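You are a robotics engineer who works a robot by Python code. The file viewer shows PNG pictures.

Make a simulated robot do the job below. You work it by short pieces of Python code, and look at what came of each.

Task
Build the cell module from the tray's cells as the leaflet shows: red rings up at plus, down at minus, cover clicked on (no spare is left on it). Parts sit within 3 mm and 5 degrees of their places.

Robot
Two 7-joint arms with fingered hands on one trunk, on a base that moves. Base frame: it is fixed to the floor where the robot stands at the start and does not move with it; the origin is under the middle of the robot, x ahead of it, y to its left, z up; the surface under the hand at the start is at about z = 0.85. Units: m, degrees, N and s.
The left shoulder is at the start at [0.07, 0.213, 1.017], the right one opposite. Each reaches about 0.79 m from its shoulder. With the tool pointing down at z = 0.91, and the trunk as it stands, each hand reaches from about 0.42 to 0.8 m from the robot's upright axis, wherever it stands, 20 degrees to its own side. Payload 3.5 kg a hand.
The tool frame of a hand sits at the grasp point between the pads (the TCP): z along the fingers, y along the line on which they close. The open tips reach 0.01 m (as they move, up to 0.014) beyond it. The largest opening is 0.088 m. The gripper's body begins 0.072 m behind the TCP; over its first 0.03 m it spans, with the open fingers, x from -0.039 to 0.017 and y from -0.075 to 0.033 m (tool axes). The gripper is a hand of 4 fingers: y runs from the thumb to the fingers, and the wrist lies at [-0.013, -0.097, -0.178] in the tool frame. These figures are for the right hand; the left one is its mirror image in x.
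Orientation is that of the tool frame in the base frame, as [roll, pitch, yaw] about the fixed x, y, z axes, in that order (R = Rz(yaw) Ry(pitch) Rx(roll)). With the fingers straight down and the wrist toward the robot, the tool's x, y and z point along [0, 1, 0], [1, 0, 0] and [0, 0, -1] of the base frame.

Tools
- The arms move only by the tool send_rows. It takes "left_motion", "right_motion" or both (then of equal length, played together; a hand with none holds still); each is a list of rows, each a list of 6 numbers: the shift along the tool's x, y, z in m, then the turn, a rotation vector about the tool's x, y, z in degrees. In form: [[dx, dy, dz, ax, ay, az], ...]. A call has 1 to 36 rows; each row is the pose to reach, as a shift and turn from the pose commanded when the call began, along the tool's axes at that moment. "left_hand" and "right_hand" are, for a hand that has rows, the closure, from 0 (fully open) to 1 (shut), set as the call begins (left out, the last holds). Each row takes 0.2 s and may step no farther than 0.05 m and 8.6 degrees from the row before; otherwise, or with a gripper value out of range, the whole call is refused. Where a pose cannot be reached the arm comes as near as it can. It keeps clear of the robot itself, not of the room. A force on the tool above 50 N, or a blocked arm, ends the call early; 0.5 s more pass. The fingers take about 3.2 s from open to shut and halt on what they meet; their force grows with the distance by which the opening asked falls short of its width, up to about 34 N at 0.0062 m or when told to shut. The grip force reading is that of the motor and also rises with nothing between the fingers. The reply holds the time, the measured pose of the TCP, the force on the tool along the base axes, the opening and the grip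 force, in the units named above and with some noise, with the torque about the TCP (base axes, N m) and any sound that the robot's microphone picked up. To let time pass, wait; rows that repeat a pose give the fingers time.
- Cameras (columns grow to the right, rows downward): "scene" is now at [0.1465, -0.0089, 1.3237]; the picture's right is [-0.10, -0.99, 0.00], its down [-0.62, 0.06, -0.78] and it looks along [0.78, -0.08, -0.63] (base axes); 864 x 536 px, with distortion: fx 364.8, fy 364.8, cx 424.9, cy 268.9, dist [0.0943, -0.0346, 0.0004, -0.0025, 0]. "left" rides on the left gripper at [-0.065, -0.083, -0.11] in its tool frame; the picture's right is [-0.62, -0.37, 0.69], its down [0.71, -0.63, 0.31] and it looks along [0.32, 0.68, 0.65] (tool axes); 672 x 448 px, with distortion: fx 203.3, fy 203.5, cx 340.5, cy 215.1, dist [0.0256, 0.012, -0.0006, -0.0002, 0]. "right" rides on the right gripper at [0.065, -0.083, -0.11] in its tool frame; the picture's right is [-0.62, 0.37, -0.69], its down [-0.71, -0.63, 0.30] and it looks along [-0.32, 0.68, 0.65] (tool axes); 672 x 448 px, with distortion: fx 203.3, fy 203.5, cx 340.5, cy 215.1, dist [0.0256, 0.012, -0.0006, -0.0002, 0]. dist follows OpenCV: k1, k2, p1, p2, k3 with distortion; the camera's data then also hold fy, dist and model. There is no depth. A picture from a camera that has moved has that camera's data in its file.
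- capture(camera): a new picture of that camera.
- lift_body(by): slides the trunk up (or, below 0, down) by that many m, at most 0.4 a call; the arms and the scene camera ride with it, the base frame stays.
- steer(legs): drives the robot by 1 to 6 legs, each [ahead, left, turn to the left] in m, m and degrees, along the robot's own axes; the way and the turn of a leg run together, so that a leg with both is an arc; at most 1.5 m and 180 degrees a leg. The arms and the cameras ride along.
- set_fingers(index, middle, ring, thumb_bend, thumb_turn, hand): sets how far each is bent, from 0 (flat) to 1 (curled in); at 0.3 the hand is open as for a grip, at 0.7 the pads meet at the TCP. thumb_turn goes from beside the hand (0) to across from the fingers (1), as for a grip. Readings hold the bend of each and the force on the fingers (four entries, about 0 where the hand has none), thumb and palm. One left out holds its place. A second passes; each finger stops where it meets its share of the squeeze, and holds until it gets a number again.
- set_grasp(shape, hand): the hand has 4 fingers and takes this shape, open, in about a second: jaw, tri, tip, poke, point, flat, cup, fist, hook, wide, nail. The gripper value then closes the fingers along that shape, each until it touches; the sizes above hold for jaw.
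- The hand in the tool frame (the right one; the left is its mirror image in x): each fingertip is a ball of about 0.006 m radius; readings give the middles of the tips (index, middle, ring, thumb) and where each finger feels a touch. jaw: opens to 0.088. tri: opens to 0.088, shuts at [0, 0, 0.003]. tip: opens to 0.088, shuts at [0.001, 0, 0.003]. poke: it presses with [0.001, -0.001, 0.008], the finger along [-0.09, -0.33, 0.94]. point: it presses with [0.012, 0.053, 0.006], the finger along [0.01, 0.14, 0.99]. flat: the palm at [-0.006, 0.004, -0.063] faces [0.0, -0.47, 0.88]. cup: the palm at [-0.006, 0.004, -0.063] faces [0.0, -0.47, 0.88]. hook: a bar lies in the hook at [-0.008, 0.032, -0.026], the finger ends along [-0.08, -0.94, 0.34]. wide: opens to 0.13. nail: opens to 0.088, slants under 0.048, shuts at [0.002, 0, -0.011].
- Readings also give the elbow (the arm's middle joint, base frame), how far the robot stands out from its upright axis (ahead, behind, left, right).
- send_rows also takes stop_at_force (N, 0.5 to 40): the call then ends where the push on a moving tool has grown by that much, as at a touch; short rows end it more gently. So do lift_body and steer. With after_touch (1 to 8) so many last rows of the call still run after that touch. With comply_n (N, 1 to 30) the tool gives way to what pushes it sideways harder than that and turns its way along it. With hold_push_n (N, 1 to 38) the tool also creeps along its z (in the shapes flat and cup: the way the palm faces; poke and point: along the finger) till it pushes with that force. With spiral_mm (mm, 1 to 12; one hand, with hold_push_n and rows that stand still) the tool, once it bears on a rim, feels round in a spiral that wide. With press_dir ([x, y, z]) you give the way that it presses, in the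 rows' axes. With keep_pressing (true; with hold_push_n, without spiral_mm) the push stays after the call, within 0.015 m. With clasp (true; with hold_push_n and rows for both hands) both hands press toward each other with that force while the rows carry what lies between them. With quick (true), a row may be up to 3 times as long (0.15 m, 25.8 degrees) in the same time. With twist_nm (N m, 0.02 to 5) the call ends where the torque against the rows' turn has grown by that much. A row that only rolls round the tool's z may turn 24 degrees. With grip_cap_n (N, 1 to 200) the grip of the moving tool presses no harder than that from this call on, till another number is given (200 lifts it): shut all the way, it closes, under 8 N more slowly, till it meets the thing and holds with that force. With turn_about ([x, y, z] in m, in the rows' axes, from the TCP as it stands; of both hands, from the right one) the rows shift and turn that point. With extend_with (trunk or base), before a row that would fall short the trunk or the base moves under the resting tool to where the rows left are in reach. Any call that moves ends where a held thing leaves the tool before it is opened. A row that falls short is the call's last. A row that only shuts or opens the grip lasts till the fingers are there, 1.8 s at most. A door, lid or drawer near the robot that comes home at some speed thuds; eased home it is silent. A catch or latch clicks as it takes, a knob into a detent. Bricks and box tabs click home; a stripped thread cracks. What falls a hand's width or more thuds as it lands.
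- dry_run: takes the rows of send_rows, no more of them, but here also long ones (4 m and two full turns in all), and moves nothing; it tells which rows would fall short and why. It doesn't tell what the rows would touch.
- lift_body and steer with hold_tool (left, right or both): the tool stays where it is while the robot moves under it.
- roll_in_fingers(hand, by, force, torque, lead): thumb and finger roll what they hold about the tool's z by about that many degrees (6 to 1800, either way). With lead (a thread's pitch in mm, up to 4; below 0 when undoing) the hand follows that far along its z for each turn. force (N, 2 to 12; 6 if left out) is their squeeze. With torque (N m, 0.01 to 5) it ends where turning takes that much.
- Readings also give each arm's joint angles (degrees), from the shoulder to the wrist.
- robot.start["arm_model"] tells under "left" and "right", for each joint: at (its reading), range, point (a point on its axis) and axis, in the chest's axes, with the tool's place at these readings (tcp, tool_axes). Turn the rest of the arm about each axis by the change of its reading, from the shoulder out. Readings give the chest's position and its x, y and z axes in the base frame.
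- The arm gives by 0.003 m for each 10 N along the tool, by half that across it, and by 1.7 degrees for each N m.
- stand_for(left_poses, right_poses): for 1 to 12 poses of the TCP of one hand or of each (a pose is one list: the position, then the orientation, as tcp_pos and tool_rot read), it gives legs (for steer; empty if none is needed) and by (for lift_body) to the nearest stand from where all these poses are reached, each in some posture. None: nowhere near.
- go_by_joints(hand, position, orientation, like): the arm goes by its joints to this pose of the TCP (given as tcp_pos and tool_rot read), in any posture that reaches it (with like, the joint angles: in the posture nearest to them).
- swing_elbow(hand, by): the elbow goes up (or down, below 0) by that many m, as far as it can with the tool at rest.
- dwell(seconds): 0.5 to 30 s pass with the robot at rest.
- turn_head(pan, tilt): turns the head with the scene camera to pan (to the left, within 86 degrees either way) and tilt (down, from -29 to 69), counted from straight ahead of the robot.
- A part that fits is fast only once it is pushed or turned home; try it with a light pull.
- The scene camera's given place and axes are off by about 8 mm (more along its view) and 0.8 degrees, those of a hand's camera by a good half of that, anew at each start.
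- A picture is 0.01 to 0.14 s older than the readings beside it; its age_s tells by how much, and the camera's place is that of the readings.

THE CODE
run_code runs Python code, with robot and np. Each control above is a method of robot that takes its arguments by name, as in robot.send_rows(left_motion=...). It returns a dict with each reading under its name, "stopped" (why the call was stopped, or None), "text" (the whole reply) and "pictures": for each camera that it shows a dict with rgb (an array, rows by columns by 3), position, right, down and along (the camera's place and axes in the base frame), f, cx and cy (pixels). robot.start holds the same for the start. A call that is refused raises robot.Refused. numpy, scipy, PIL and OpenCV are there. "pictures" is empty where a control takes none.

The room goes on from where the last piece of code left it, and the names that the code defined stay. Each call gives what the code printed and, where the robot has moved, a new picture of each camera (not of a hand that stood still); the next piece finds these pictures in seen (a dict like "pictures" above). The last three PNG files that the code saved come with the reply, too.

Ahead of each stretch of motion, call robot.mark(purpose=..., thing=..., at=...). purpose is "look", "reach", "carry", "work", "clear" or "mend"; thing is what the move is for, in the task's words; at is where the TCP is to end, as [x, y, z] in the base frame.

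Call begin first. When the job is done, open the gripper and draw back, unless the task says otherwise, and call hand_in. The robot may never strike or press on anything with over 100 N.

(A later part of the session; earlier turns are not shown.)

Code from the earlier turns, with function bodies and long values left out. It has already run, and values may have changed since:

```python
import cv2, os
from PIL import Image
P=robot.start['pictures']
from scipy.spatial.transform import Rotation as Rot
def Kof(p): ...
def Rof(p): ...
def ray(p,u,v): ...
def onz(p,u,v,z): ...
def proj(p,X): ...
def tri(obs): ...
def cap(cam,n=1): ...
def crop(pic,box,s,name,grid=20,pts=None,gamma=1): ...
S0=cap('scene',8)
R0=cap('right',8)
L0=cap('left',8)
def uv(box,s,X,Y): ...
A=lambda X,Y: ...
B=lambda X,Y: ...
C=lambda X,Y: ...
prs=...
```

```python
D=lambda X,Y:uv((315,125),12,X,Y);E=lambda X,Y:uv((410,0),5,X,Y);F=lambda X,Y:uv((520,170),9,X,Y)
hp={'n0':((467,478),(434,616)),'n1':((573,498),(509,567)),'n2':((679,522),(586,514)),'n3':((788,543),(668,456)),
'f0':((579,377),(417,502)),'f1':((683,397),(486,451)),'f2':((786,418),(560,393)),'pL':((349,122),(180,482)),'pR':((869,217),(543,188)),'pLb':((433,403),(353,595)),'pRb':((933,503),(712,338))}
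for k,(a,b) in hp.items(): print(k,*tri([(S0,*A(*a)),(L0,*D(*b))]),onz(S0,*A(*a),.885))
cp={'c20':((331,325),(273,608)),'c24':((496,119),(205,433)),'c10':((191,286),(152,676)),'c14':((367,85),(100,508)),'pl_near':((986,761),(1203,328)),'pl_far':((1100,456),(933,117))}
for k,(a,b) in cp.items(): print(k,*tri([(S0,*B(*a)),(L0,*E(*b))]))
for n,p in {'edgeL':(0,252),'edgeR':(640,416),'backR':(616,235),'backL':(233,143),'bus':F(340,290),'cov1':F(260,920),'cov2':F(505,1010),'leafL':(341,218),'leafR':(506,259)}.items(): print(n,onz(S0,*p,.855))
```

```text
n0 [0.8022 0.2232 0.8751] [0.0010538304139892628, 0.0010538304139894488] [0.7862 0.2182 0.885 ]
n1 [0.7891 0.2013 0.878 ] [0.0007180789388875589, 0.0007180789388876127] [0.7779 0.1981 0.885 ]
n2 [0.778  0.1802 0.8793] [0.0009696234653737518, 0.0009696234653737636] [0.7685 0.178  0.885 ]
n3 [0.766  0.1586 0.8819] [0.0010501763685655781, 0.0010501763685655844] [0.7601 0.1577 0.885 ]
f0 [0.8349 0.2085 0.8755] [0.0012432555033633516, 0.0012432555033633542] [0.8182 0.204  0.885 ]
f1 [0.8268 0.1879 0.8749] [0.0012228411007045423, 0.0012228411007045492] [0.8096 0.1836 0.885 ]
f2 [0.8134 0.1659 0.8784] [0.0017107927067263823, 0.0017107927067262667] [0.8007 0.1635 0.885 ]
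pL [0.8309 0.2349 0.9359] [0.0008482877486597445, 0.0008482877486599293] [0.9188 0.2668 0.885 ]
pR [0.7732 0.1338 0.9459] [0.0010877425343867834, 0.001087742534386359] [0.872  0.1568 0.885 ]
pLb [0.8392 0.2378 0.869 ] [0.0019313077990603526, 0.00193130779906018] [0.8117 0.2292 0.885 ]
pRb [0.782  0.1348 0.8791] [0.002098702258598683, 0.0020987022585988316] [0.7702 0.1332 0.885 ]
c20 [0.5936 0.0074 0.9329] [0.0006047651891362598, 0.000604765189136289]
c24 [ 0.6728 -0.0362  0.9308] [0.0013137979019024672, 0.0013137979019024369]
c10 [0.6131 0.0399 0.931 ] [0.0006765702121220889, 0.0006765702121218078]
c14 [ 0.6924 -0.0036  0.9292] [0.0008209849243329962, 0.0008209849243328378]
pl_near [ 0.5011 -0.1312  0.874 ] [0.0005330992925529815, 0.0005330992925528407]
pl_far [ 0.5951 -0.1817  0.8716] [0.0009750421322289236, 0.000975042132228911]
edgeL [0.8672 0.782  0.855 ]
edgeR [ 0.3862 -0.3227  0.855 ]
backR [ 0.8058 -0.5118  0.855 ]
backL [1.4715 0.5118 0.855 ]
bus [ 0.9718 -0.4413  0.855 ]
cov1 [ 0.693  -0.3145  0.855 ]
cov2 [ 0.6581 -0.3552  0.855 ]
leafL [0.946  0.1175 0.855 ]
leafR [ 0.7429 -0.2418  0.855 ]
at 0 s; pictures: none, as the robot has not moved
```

```python
from scipy.optimize import least_squares
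AM=robot.start['arm_model']
def rodr(a,t):
    K=np.array([[0,-a[2],a[1]],[a[2],0,-a[0]],[-a[1],a[0],0]]);return np.eye(3)+np.sin(t)*K+(1-np.cos(t))*K@K
ARM={h:dict(at=np.array(m['at']),rng=np.array(m['range']),pt=np.array(m['point']),ax=np.array([np.array(a)/np.linalg.norm(a) for a in m['axis']]),tcp=np.array(m['tcp']),R=np.array(m['tool_axes']).T) for h,m in AM.items()}
def fk(h,q,jac=False):
    m=ARM[h];R=np.eye(3);t=np.zeros(3);pts=[];axs=[]
    for i in range(7):
        pts.append(R@m['pt'][i]+t);axs.append(R@m['ax'][i])
        Ri=rodr(m['ax'][i],np.radians(q[i]-m['at'][i]));ti=m['pt'][i]-Ri@m['pt'][i]
        t=R@ti+t;R=R@Ri
    p=R@m['tcp']+t;pts=np.array(pts);axs=np.array(axs)
    if jac: return p,R@m['R'],pts,np.vstack([np.cross(axs,p-pts).T,axs.T])
    return p,R@m['R'],pts
def Rz(d): return rodr([0,0,1],np.radians(d))
def Rdown(yd):
    y=np.array([np.cos(np.radians(yd)),np.sin(np.radians(yd)),0]);z=np.array([0,0,-1.]);return np.array([np.cross(y,z),y,z]).T
def Ryz(y,z):
    z=np.array(z,float);z/=np.linalg.norm(z);y=np.array(y,float);y=y-z*(y@z);y/=np.linalg.norm(y);return np.array([np.cross(y,z),y,z]).T
def rpy(R): return Rot.from_matrix(R).as_euler('xyz',degrees=True)
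def Rrpy(r): return Rot.from_euler('xyz',r,degrees=True).as_matrix()
def ik(h,p,R,q0,null=0.0,it=60):
    m=ARM[h];q=np.array(q0,float);mid=m['rng'].mean(1);half=(m['rng'][:,1]-m['rng'][:,0])/2
    for k in range(it):
        pp,RR,pts,J=fk(h,q,True)
        e=np.r_[p-pp,.25*Rot.from_matrix(R@RR.T).as_rotvec()];J=J.copy();J[3:]*=.25
        if null==0 and np.linalg.norm(e)<1e-5:break
        g=-null*((q-mid)/half)**3 if k<it-6 else np.zeros(7)
        free=np.ones(7,bool)
        for _ in range(3):
            Jf=J*free;Ji=Jf.T@np.linalg.inv(Jf@Jf.T+1e-4*np.eye(6))
            dq=np.degrees(Ji@e+(np.eye(7)-Ji@Jf)@(g*free));dq*=min(1,15/max(1e-9,abs(dq).max()))
            bad=((q<=m['rng'][:,0])&(dq<0))|((q>=m['rng'][:,1])&(dq>0))
            if not bad.any():break
            free&=~bad
        q=np.clip(q+dq,m['rng'][:,0],m['rng'][:,1])
    pp,RR,pts=fk(h,q);e=np.r_[p-pp,.25*Rot.from_matrix(R@RR.T).as_rotvec()]
    return q,np.linalg.norm(e),pts
def ikw(h,p,R,st,q0,null=0.,it=60):
    c=np.array([st[0],st[1],st[3]]);Rb=Rz(st[2])
    q,e,pts=ik(h,Rb.T@(np.array(p)-c),Rb.T@R,q0,null,it);return q,e,pts@Rb.T+c
dirv=lambda a,el=0:np.array([np.cos(np.radians(a))*np.cos(np.radians(el)),np.sin(np.radians(a))*np.cos(np.radians(el)),np.sin(np.radians(el))])
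np.set_printoptions(precision=3)
for st in [(0.17,0.13,0,1.018),(0.17,0.13,0,1.15),(0.17,0.13,0,1.26),(0.2,0.22,-12,1.018),(0.2,0.22,-12,1.2)]:
    print(st)
    H=np.array([st[0],st[1],0])+Rz(st[2])@np.array([.5,0,1.06]);a=dirv(90+st[2])
    for h,n,p,R in [('right','tray',(0.60,0.008,.92),Rdown(60)),('right','holder',(0.81,0.21,.92),Rdown(-23)),('right','hand',H-.025*a,Ryz(dirv(st[2]),a)),('right','hand45',H-.025*a,Ryz(dirv(st[2],45),a)),('left','hand',H+.025*a,Ryz(dirv(st[2]),-a)),('left','hand45',H+.025*a,Ryz(dirv(st[2],45),-a)),('left','holder',(0.77,0.16,.92),Rdown(-23))]:
        for nl in(0,1.):
            q,e,pts=ikw(h,p,R,st,ARM[h]['at'],nl,100);print('  ',h,n,nl,q.round(0),round(e,4),pts[3])
```

```text
(0.17, 0.13, 0, 1.018)
   right tray 0 [161.  -3. -11. 121. -43. -19. -46.] 0.0 [ 0.358 -0.076  1.289]
   right tray 1.0 [131.  52.  68. 121.  48. -18. -70.] 0.0 [ 0.397 -0.299  1.144]
   right holder 0 [114. -23.  57.  33.  79. -15. -11.] 0.0692 [0.483 0.054 1.112]
   right holder 1.0 [119. -23.  47.  42.  72. -24.  -2.] 0.0716 [0.478 0.052 1.128]
   right hand 0 [145.  28.  12. 120. -51.  16.  23.] 0.0 [ 0.412 -0.218  1.216]
   right hand 1.0 [112.  57.  68. 122.  -7.  10.   9.] 0.0 [ 0.41  -0.317  1.078]
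   right hand45 0 [120.  30.  21. 106. -80.   9. -29.] 0.0 [ 0.477 -0.222  1.126]
   right hand45 1.0 [ 94.  51.  69. 111. -43.  -5. -41.] 0.0 [ 0.445 -0.296  1.022]
   left hand 0 [112.  57.  69. 122.  -7.  10.   9.] 0.0 [0.41  0.577 1.077]
   left hand 1.0 [112.  57.  68. 122.  -7.  10.   9.] 0.0 [0.41  0.576 1.078]
   left hand45 0 [ 98.  50.  62. 110. -47.  -4. -39.] 0.0 [0.448 0.551 1.036]
   left hand45 1.0 [ 94.  51.  69. 111. -43.  -5. -41.] 0.0 [0.444 0.555 1.022]
   left holder 0 [127.  12.  55.  81.  43. -12. -36.] 0.0 [0.481 0.38  1.183]
   left holder 1.0 [127.  12.  56.  81.  44. -12. -37.] 0.0 [0.482 0.381 1.182]
(0.17, 0.13, 0, 1.15)
   right tray 0 [140.  -1. -10. 123. -40.   0. -60.] 0.0 [ 0.451 -0.083  1.357]
   right tray 1.0 [116.  52.  57. 123.  34.  -1. -80.] 0.0 [ 0.427 -0.3    1.224]
   right holder 0 [ 78. -23. 134.  22.  36.  75. -81.] 0.0 [0.5   0.051 1.118]
   right holder 1.0 [ 77. -22. 134.  25.  34.  77. -83.] 0.0 [0.501 0.048 1.111]
   right hand 0 [117.  30.  15. 115. -63.  16.   1.] 0.0 [ 0.482 -0.223  1.245]
   right hand 1.0 [ 96.  53.  56. 118. -30.   8. -10.] 0.0 [ 0.437 -0.303  1.154]
   right hand45 0 [ 93.  30.  29.  94. -84.  -0. -39.] 0.0 [ 0.501 -0.219  1.142]
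   right hand45 1.0 [ 70.  46.  74. 101. -49. -17. -52.] 0.0 [ 0.445 -0.278  1.065]
   left hand 0 [ 93.  54.  59. 118. -28.   8. -11.] 0.0 [0.434 0.565 1.148]
   left hand 1.0 [ 96.  53.  56. 118. -30.   8. -10.] 0.0 [0.436 0.563 1.154]
   left hand45 0 [ 80.  43.  57.  99. -62. -12. -47.] 0.0 [0.466 0.524 1.095]
   left hand45 1.0 [ 69.  46.  74. 101. -49. -17. -52.] 0.0 [0.445 0.537 1.065]
   left holder 0 [113.  12.  51.  83.  35.   3. -37.] 0.0 [0.515 0.382 1.248]
   left holder 1.0 [111.  14.  55.  83.  38.   4. -40.] 0.0 [0.517 0.388 1.239]
(0.17, 0.13, 0, 1.26)
   right tray 0 [118.   1.  -8. 114. -40.  11. -66.] 0.0 [ 0.511 -0.093  1.375]
   right tray 1.0 [107.  42.  38. 115.  11.   7. -88.] 0.0 [ 0.466 -0.268  1.305]
   right holder 0 [  63.  -23.  128.   23.    4.   68. -103.] 0.0075 [0.48  0.053 1.158]
   right holder 1.0 [ 65. -23. 126.  21.  11.  67. -97.] 0.0076 [0.483 0.054 1.165]
   right hand 0 [ 94.  27.  19. 101. -70.  13.  -6.] 0.0 [ 0.506 -0.211  1.254]
   right hand 1.0 [ 75.  47.  59. 105. -39.   1. -20.] 0.0 [ 0.445 -0.282  1.188]
   right hand45 0 [ 69.  27.  43.  72. -84. -11. -37.] 0.0 [ 0.483 -0.201  1.143]
   right hand45 1.0 [ 50.  38.  83.  82. -52. -31. -55.] 0.0 [ 0.429 -0.242  1.098]
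   left hand 0 [ 77.  46.  55. 105. -42.   1. -19.] 0.0 [0.451 0.538 1.195]
   left hand 1.0 [ 74.  47.  59. 105. -39.   1. -20.] 0.0 [0.445 0.542 1.188]
   left hand45 0 [ 62.  33.  59.  77. -72. -21. -43.] 0.0 [0.462 0.483 1.127]
   left hand45 1.0 [ 50.  38.  84.  82. -52. -32. -54.] 0.0 [0.428 0.501 1.098]
   left holder 0 [ 98.   9.  47.  76.  26.  10. -42.] 0.0 [0.532 0.369 1.284]
   left holder 1.0 [ 95.  12.  55.  75.  31.  13. -47.] 0.0 [0.532 0.381 1.27 ]
(0.2, 0.22, -12, 1.018)
   right tray 0 [157.   0. -12. 115. -48. -27. -54.] 0.0 [ 0.358 -0.039  1.279]
   right tray 1.0 [131.  50.  65. 115.  45. -28. -83.] 0.0 [ 0.34  -0.243  1.146]
   right holder 0 [ 91. -23. 147.  29.  74.  79. -61.] 0.0168 [0.508 0.069 1.049]
   right holder 1.0 [102. -23. 117.  25.  84.  46. -40.] 0.0215 [0.498 0.081 1.087]
   right hand 0 [145.  28.  12. 120. -51.  16.  23.] 0.0 [ 0.365 -0.171  1.216]
   right hand 1.0 [112.  57.  68. 122.  -7.  10.   9.] 0.0 [ 0.342 -0.267  1.078]
   right hand45 0 [120.  30.  21. 106. -80.   9. -29.] 0.0 [ 0.427 -0.188  1.126]
   right hand45 1.0 [ 94.  51.  69. 111. -43.  -5. -41.] 0.0 [ 0.38  -0.253  1.022]
   left hand 0 [112.  57.  69. 122.  -7.  10.   9.] 0.0 [0.528 0.607 1.077]
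   left hand 1.0 [112.  57.  68. 122.  -7.  10.   9.] 0.0 [0.527 0.607 1.078]
   left hand45 0 [ 98.  50.  62. 110. -47.  -4. -39.] 0.0 [0.559 0.574 1.036]
   left hand45 1.0 [ 94.  51.  69. 111. -43.  -5. -41.] 0.0 [0.557 0.579 1.022]
   left holder 0 [132.  16.  56.  93.  50.  -5. -22.] 0.0 [0.545 0.422 1.2  ]
   left holder 1.0 [132.  15.  55.  93.  50.  -6. -22.] 0.0 [0.543 0.421 1.202]
(0.2, 0.22, -12, 1.2)
   right tray 0 [128.   1. -10. 113. -43.  -4. -71.] 0.0 [ 0.464 -0.066  1.36 ]
   right tray 1.0 [113.  46.  46. 115.  22.  -8. -95.] 0.0 [ 0.386 -0.24   1.267]
   right holder 0 [ 77. -23. 113.  27.  56.  58. -57.] 0.0 [0.503 0.081 1.155]
   right holder 1.0 [ 77. -23. 113.  27.  56.  58. -57.] 0.0 [0.503 0.081 1.155]
   right hand 0 [107.  29.  17. 110. -66.  15.  -4.] 0.0 [ 0.447 -0.189  1.249]
   right hand 1.0 [ 86.  50.  56. 113. -35.   6. -16.] 0.0 [ 0.379 -0.252  1.171]
   right hand45 0 [ 83.  30.  35.  86. -84.  -5. -40.] 0.0 [ 0.449 -0.185  1.143]
   right hand45 1.0 [ 60.  43.  78.  94. -51. -23. -54.] 0.0 [ 0.381 -0.222  1.08 ]
   left hand 0 [ 86.  50.  57. 113. -35.   5. -16.] 0.0 [0.555 0.579 1.171]
   left hand 1.0 [ 86.  50.  56. 113. -35.   5. -16.] 0.0 [0.556 0.578 1.172]
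   left hand45 0 [ 72.  39.  57.  90. -67. -16. -47.] 0.0 [0.569 0.528 1.112]
   left hand45 1.0 [ 60.  43.  78.  93. -51. -23. -54.] 0.0 [0.545 0.55  1.08 ]
   left holder 0 [110.  14.  49.  93.  39.  16. -23.] 0.0 [0.595 0.404 1.282]
   left holder 1.0 [108.  16.  53.  92.  42.  18. -26.] 0.0 [0.598 0.412 1.272]
at 0 s; pictures: none, as the robot has not moved
```

```python
for z in (0.1,0.2,0.3): print(z,[onz(L0,*p,z) for p in [(620,378),(630,332),(672,308),(665,430)]])
crop(L0,(540,100,672,448),3,'a.png',20,gamma=.7)
def marg(h,q):
    r=ARM[h]['rng'];return np.minimum(q-r[:,0],r[:,1]-q).min()
QN=np.array([112,40,60,105,20,0,-30.])
U=dirv(-23.5);V=dirv(66.5)
def evalst(st,poses):
    o=[]
    for h,p,R in poses:
        q,e,pts=ikw(h,p,R,st,QN,1.,30);o.append(marg(h,q) if e<1e-3 else -e*1000)
    return np.array(o)
cellposes=[('right',(0.598,0.008,.92),Rdown(60)),('right',(0.655,-0.025,.99),Rdown(60)),('left',(0.615,0.04,.92),Rdown(-120)),('left',(0.674,0.007,.92),Rdown(-120)),('left',(0.674,0.007,.99),Rdown(-120)),('left',(0.765,0.16,.93),Rdown(-23)),('left',(0.825,0.207,1.0),Rdown(-23))]
partposes=[('right',(0.552,-0.156,.865),Rdown(62)),('right',(0.795,0.182,.95),Rdown(-23)),('right',(0.97,-0.44,.865),Rdown(-23)),('right',(0.97,-0.44,.865),Rdown(67)),('right',(0.80,0.20,.96),Rdown(67)),('right',(0.73,-0.37,.865),Rdown(55))]
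import time;t=time.time()
for u in(0.16,0.24):
  for v in (0.15,0.27,0.39):
    for hd in(-23,-8,7):
        p=u*U+v*V;st=(p[0],p[1],hd,1.1)
        print(u,v,hd,p[:2],evalst(st,cellposes).round(0),evalst(st,partposes).round(0))
print(time.time()-t)
```

```text
0.1 [array([0.187, 0.177, 0.1  ]), array([0.257, 0.059, 0.1  ]), array([ 0.271, -0.054,  0.1  ]), array([0.098, 0.204, 0.1  ])]
0.2 [array([0.201, 0.173, 0.2  ]), array([0.264, 0.065, 0.2  ]), array([ 0.277, -0.037,  0.2  ]), array([0.12 , 0.197, 0.2  ])]
0.3 [array([0.215, 0.169, 0.3  ]), array([0.272, 0.072, 0.3  ]), array([ 0.283, -0.021,  0.3  ]), array([0.141, 0.191, 0.3  ])]
0.16 0.15 -23 [0.207 0.074] [34. 36. 25. 42. 36. 22. 18.] [  26. -161. -142. -255.  -86.   19.]
0.16 0.15 -8 [0.207 0.074] [20. 34. 39. 34. 36. 36. 38.] [  14.  -57.  -91. -209.   -8.   53.]
0.16 0.15 7 [0.207 0.074] [ 6. 21. 25. 13. 14. 40. 37.] [   4.   -2.  -51. -180.   25.   31.]
0.16 0.27 -23 [0.254 0.184] [21. 38. 29. 45. 43. 19. 25.] [  28.  -36. -149. -275.    1.  -25.]
0.16 0.27 -8 [0.254 0.184] [ 8. 25. 33. 23. 24. 33. 35.] [  19.    3. -100. -229.   26.   30.]
0.16 0.27 7 [0.254 0.184] [-12.  14.  13.   1.   2.  25.  28.] [  12.   18.  -68. -216.   47.   41.]
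0.16 0.39 -23 [0.302 0.294] [19. 37. 32. 26. 27. 26. 28.] [  28.   10. -177. -312.   26.  -75.]
0.16 0.39 -8 [0.302 0.294] [ 8. 17. 13.  4.  5. 21. 31.] [  13.   24. -133. -279.   47.  -40.]
0.16 0.39 7 [0.302 0.294] [  0.   0. -22. -63. -58.   6.  13.] [  13.   23. -113. -265.   35.  -25.]
0.24 0.15 -23 [0.28  0.042] [18. 32.  7. 22. 24.  5.  2.] [   8. -120.  -65. -174.  -65.   47.]
0.24 0.15 -8 [0.28  0.042] [ 6. 18. 20. 36. 38. 16. 27.] [ -14.  -58.  -15. -125.    5.   37.]
0.24 0.15 7 [0.28  0.042] [-27.   5.  33.  27.  29.  30.  40.] [-46.  -6.  40. -99.  28.  18.]
0.24 0.27 -23 [0.328 0.152] [ 4. 19. 11. 26. 28. -1. 12.] [  10.  -33.  -70. -195.   10.   48.]
0.24 0.27 -8 [0.328 0.152] [-32.   7.  24.  33.  35.  13.  25.] [   1.    1.  -27. -152.   30.   41.]
0.24 0.27 7 [0.328 0.152] [-73. -16.  23.  14.  16.  28.  36.] [  -9.   14.   27. -137.   36.    0.]
0.24 0.39 -23 [0.376 0.262] [ 0. 18. 26. 32. 33.  9. 13.] [  15.    9.  -96. -236.   33.   -7.]
0.24 0.39 -8 [0.376 0.262] [-35.   7.  18.  13.  15.  22.  27.] [  18.   20.  -60. -205.   31.   33.]
0.24 0.39 7 [0.376 0.262] [-55.   0.   3. -21. -13.  11.  23.] [   6.   10.  -38. -199.   17.   16.]
3.143435478210449
at 0 s; pictures: a.png
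```

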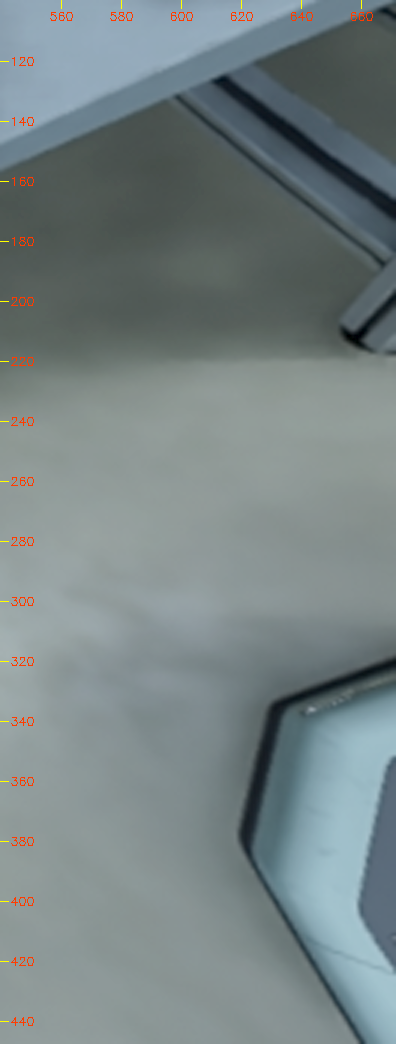

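```python
print(tri([(S0,545.5,108),(R0,486,109)]),tri([(S0,361,88),(L0,291.5,32)]),tri([(S0,340.5,217),(L0,355.5,130.5)]))
print(tri([(S0,*F(260,920)),(R0,*C(1124,888))]),tri([(S0,*F(275,868)),(R0,*C(1146,878))]))
crop(R0,(330,170,440,260),10,'a.png',10,pts=proj(R0,[[.97,-.44,.86]]))
crop(L0,(280,0,470,140),7,'b.png',10)
crop(S0,(340,155,440,230),13,'c.png',10)
```

```text
(array([ 0.857, -0.306,  1.119]), [0.0026396143620783636, 0.0026396143620784408]) (array([1.084, 0.044, 1.114]), [0.003299349333621289, 0.0032993493336211923]) (array([0.967, 0.121, 0.848]), [0.0019339942404023867, 0.001933994240402207])
(array([ 0.691, -0.311,  0.858]), [0.0025655590943669403, 0.0025655590943668084]) (array([ 0.691, -0.311,  0.874]), [0.0029205918620736153, 0.0029205918620735603])
at 0 s; pictures: a.png, b.png, c.png
```

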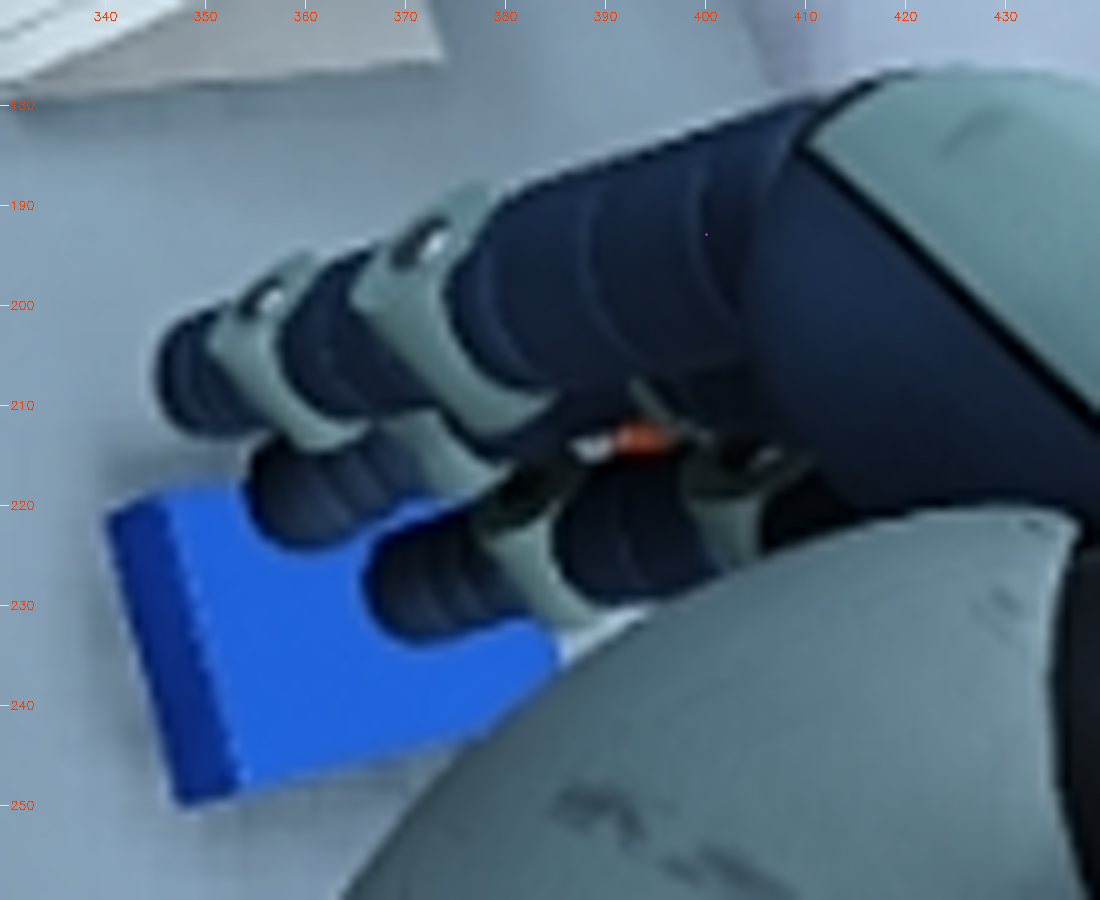

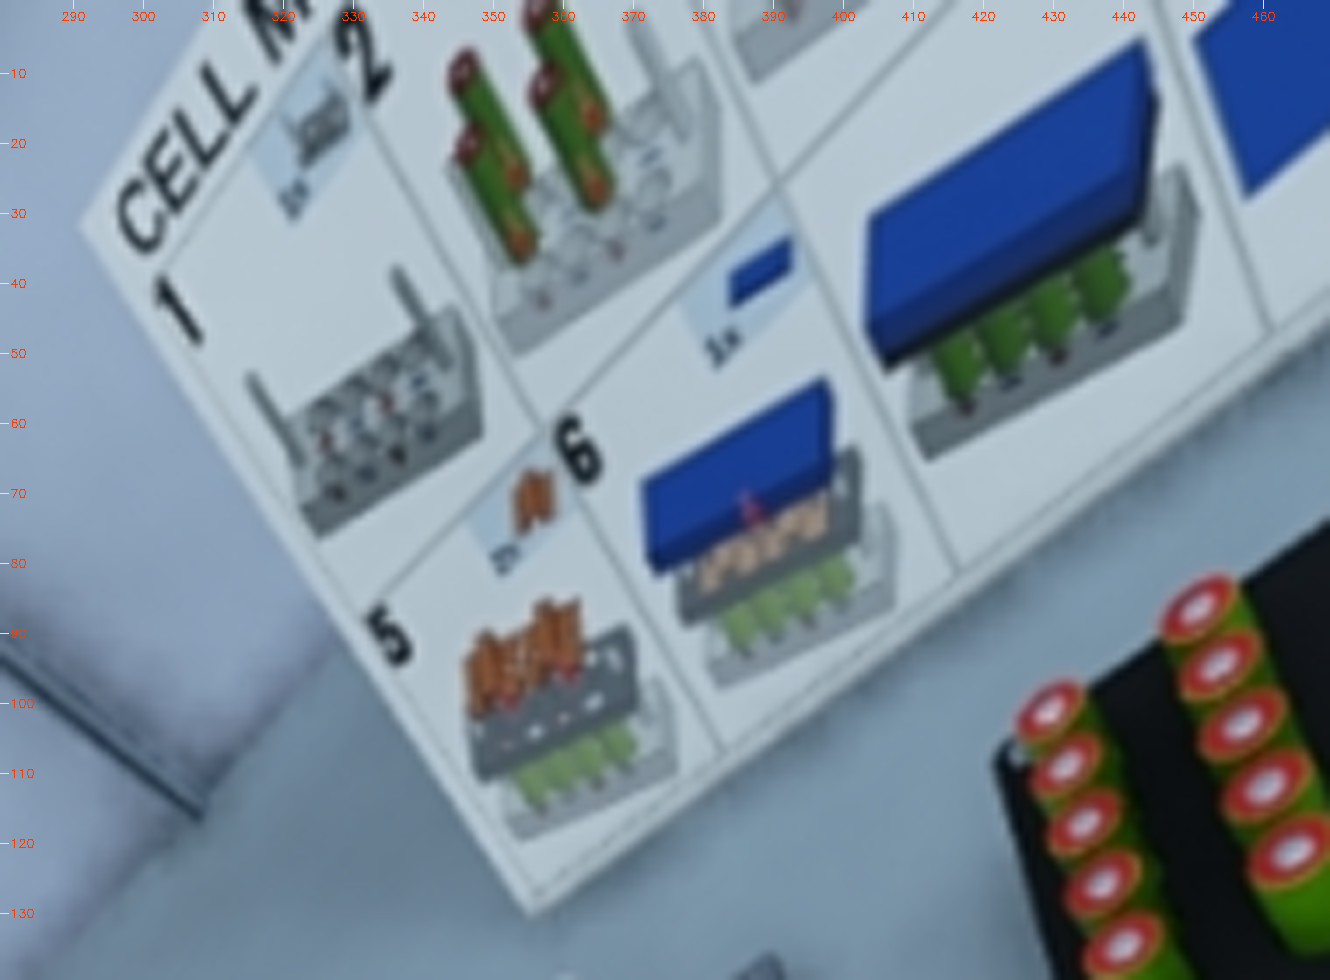

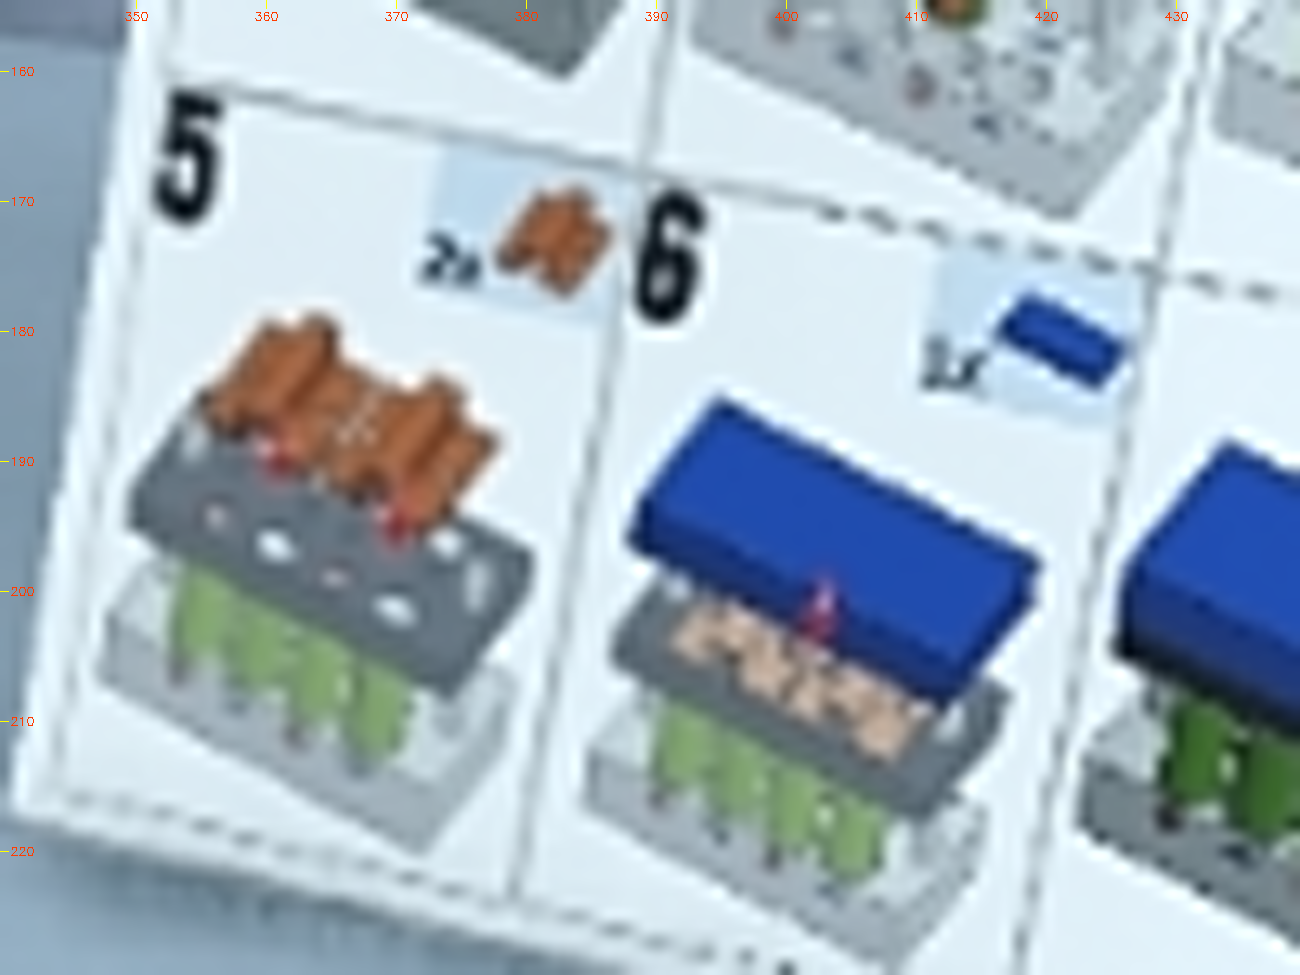

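```python
np.set_printoptions(precision=4)
LAST=robot.start
def show(r,hands=('left','right'),full=False):
    global LAST;LAST=r
    if full: print(r['text']);return
    print('t',r['time'],'stopped',r['stopped'],'base',r['robot x, y, heading'],'chest',r['chest position'])
    for h in hands: print(' ',h,r[h+'_tcp_pos'],r[h+'_tool_rot'],'F',r[h+'_wrist_force'],'T',r[h+'_torque'],'op',r[h+'_opening'],'ff',r[h+'_finger forces'],'q',r[h+'_joint angles'])
    for k in r:
        if k not in robot.start: print('  ',k,r[k])
def leg(cur,tgt):
    th=np.radians(tgt[2]-cur[2]);d=(Rz(cur[2]).T@np.array([tgt[0]-cur[0],tgt[1]-cur[1],0]))[:2]
    if abs(th)>1e-4: d=np.linalg.solve(np.array([[np.sin(th),np.cos(th)-1],[1-np.cos(th),np.sin(th)]])/th,d)
    return [float(d[0]),float(d[1]),float(np.degrees(th))]
robot.mark(purpose='reach',thing='cell in the tray',at=[0.615,0.04,0.925])
show(robot.lift_body(by=0.10))
show(robot.steer(legs=[leg(LAST['robot x, y, heading'],(0.222,0.135,-14))]),full=True)
S1=cap('scene',8);R1=cap('right',8);L1=cap('left',8)
```

```text
t 1.8 stopped None base [0.0008, -0.0004, -0.1] chest [0.0025, -0.0002, 1.1166]
  left [0.4263, 0.197, 1.235] [-179.8, -0.1, 90.0] F [0.6, -0.5, -0.5] T [-0.01, -0.02, 0.02] op 0.0877 ff [0.0, 0.0, 0.0, 0.0, 0.0, 0.0] q [169.7, 33.6, 58.5, 101.1, 78.2, -32.8, -28.9]
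  right [0.5105, -0.2361, 1.1137] [-179.7, 0.0, 90.0] F [-0.5, -0.3, -0.8] T [0.0, 0.01, 0.01] op 0.0878 ff [0.1, 0.0, 0.0, 0.0, 0.0, 0.0] q [169.7, -8.8, -17.9, 109.6, -20.8, -24.0, 2.7]
time: 4.1
left_tcp_pos: [0.6848, 0.2262, 1.2329]
left_tool_rot: [-179.8, 0.1, 76.1]
left_wrist_force: [-0.1, -0.3, -0.2]
left_torque: [-0.01, -0.02, -0.01]
left_opening: 0.0877
left_finger_force: 0.0
left_shape: jaw
left_bend: [0.3, 0.3, 0.3, 0.3, 0.97]
left_finger forces: [0.0, 0.1, 0.0, 0.0, 0.1, 0.0]
left_fingertips: [[-0.0053, 0.0486, 0.0017], [0.0091, 0.0499, 0.0028], [0.0229, 0.0496, -0.0005], [0.0001, -0.05, 0.0005]]
left_joint angles: [169.7, 33.5, 58.4, 101.0, 78.2, -32.9, -29.0]
left_elbow: [0.4359, 0.4507, 1.3711]
right_tcp_pos: [0.6622, -0.2139, 1.1132]
right_tool_rot: [-179.8, 0.0, 76.1]
right_wrist_force: [0.4, 0.2, -0.2]
right_torque: [-0.01, -0.02, -0.01]
right_opening: 0.0878
right_finger_force: 0.0
right_shape: jaw
right_bend: [0.3, 0.3, 0.3, 0.3, 0.97]
right_finger forces: [0.0, 0.1, 0.1, 0.1, 0.0, 0.1]
right_fingertips: [[0.0043, 0.0494, 0.0019], [-0.0089, 0.0501, 0.004], [-0.0239, 0.0494, -0.0003], [-0.0001, -0.0503, 0.001]]
right_joint angles: [169.7, -8.8, -17.9, 109.5, -20.8, -24.1, 2.7]
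right_elbow: [0.3247, -0.07, 1.4016]
trunk travel left (down, up): [-0.68, 0.16]
robot x, y, heading: [0.2172, 0.1391, -14.0]
stands out: [0.576, 0.265, 0.432, 0.292]
chest position: [0.2255, 0.1381, 1.1162]
chest axes: [[0.9706, -0.2408, -0.0035], [0.2408, 0.9706, -0.001], [0.0036, 0.0001, 1.0]]
head pan, tilt: [-5.7, 38.7]
at 4 s; pictures: scene, right, left
```

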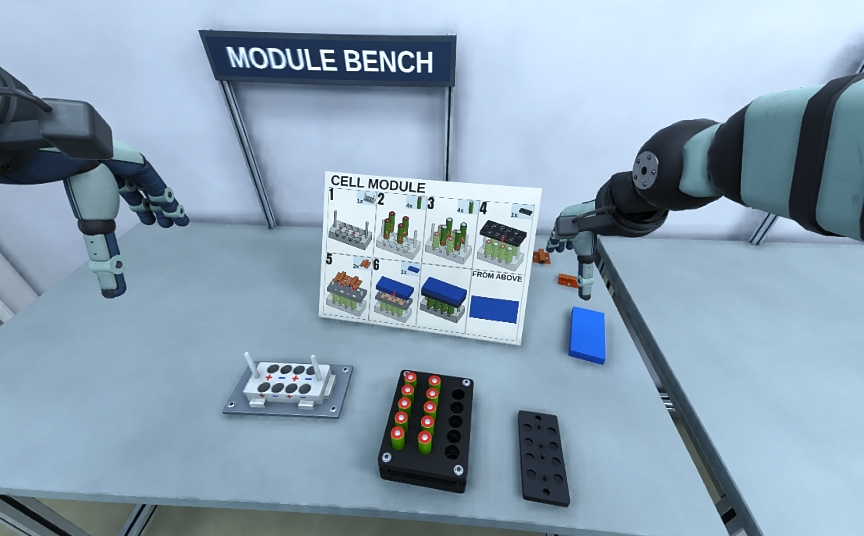

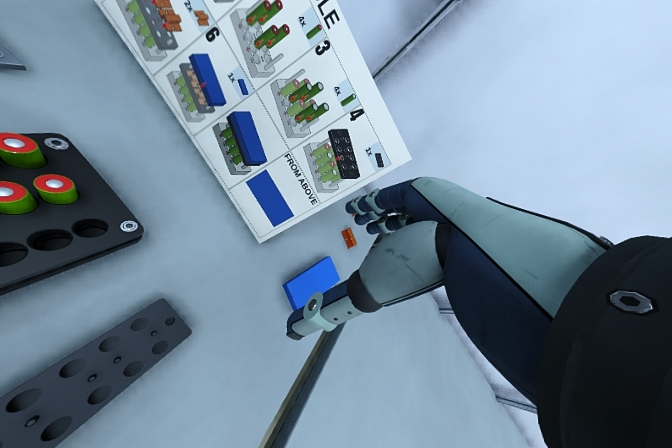

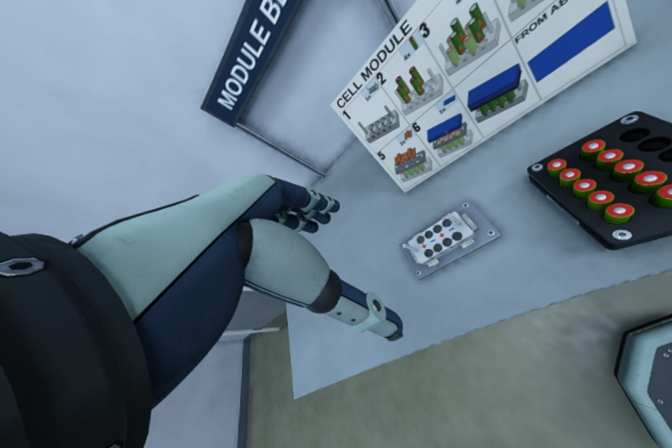

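```python
from scipy.ndimage import map_coordinates, gaussian_filter
from scipy.optimize import minimize
crop(S1,(215,340,365,430),9,'a.png',10)
crop(S1,(370,360,580,515),6,'b.png',10,gamma=.7)
crop(L1,(390,100,672,290),5,'c.png',10,gamma=.8)
for p in (S1,L1,R1): print(p['position'],p['along'])
ps=[robot.capture(camera='left')['pictures']['left'] for i in range(4)]
for p in ps: print(p['position'],p['along'])
print(robot.capture(camera='left').keys())
```

```text
[0.3643 0.0941 1.4234] [ 0.733  -0.263  -0.6274]
[0.5891 0.1828 1.3437] [ 0.7393  0.1494 -0.6567]
[ 0.5977 -0.1304  1.2234] [ 0.5833 -0.4791 -0.6559]
[0.5891 0.1828 1.3437] [ 0.7393  0.1494 -0.6567]
[0.5891 0.1828 1.3437] [ 0.7393  0.1494 -0.6567]
[0.5891 0.1828 1.3437] [ 0.7393  0.1494 -0.6567]
[0.5891 0.1828 1.3437] [ 0.7393  0.1494 -0.6567]
dict_keys(['stopped', 'text', 'taken', 'pictures'])
at 4 s; pictures: a.png, b.png, c.png
```

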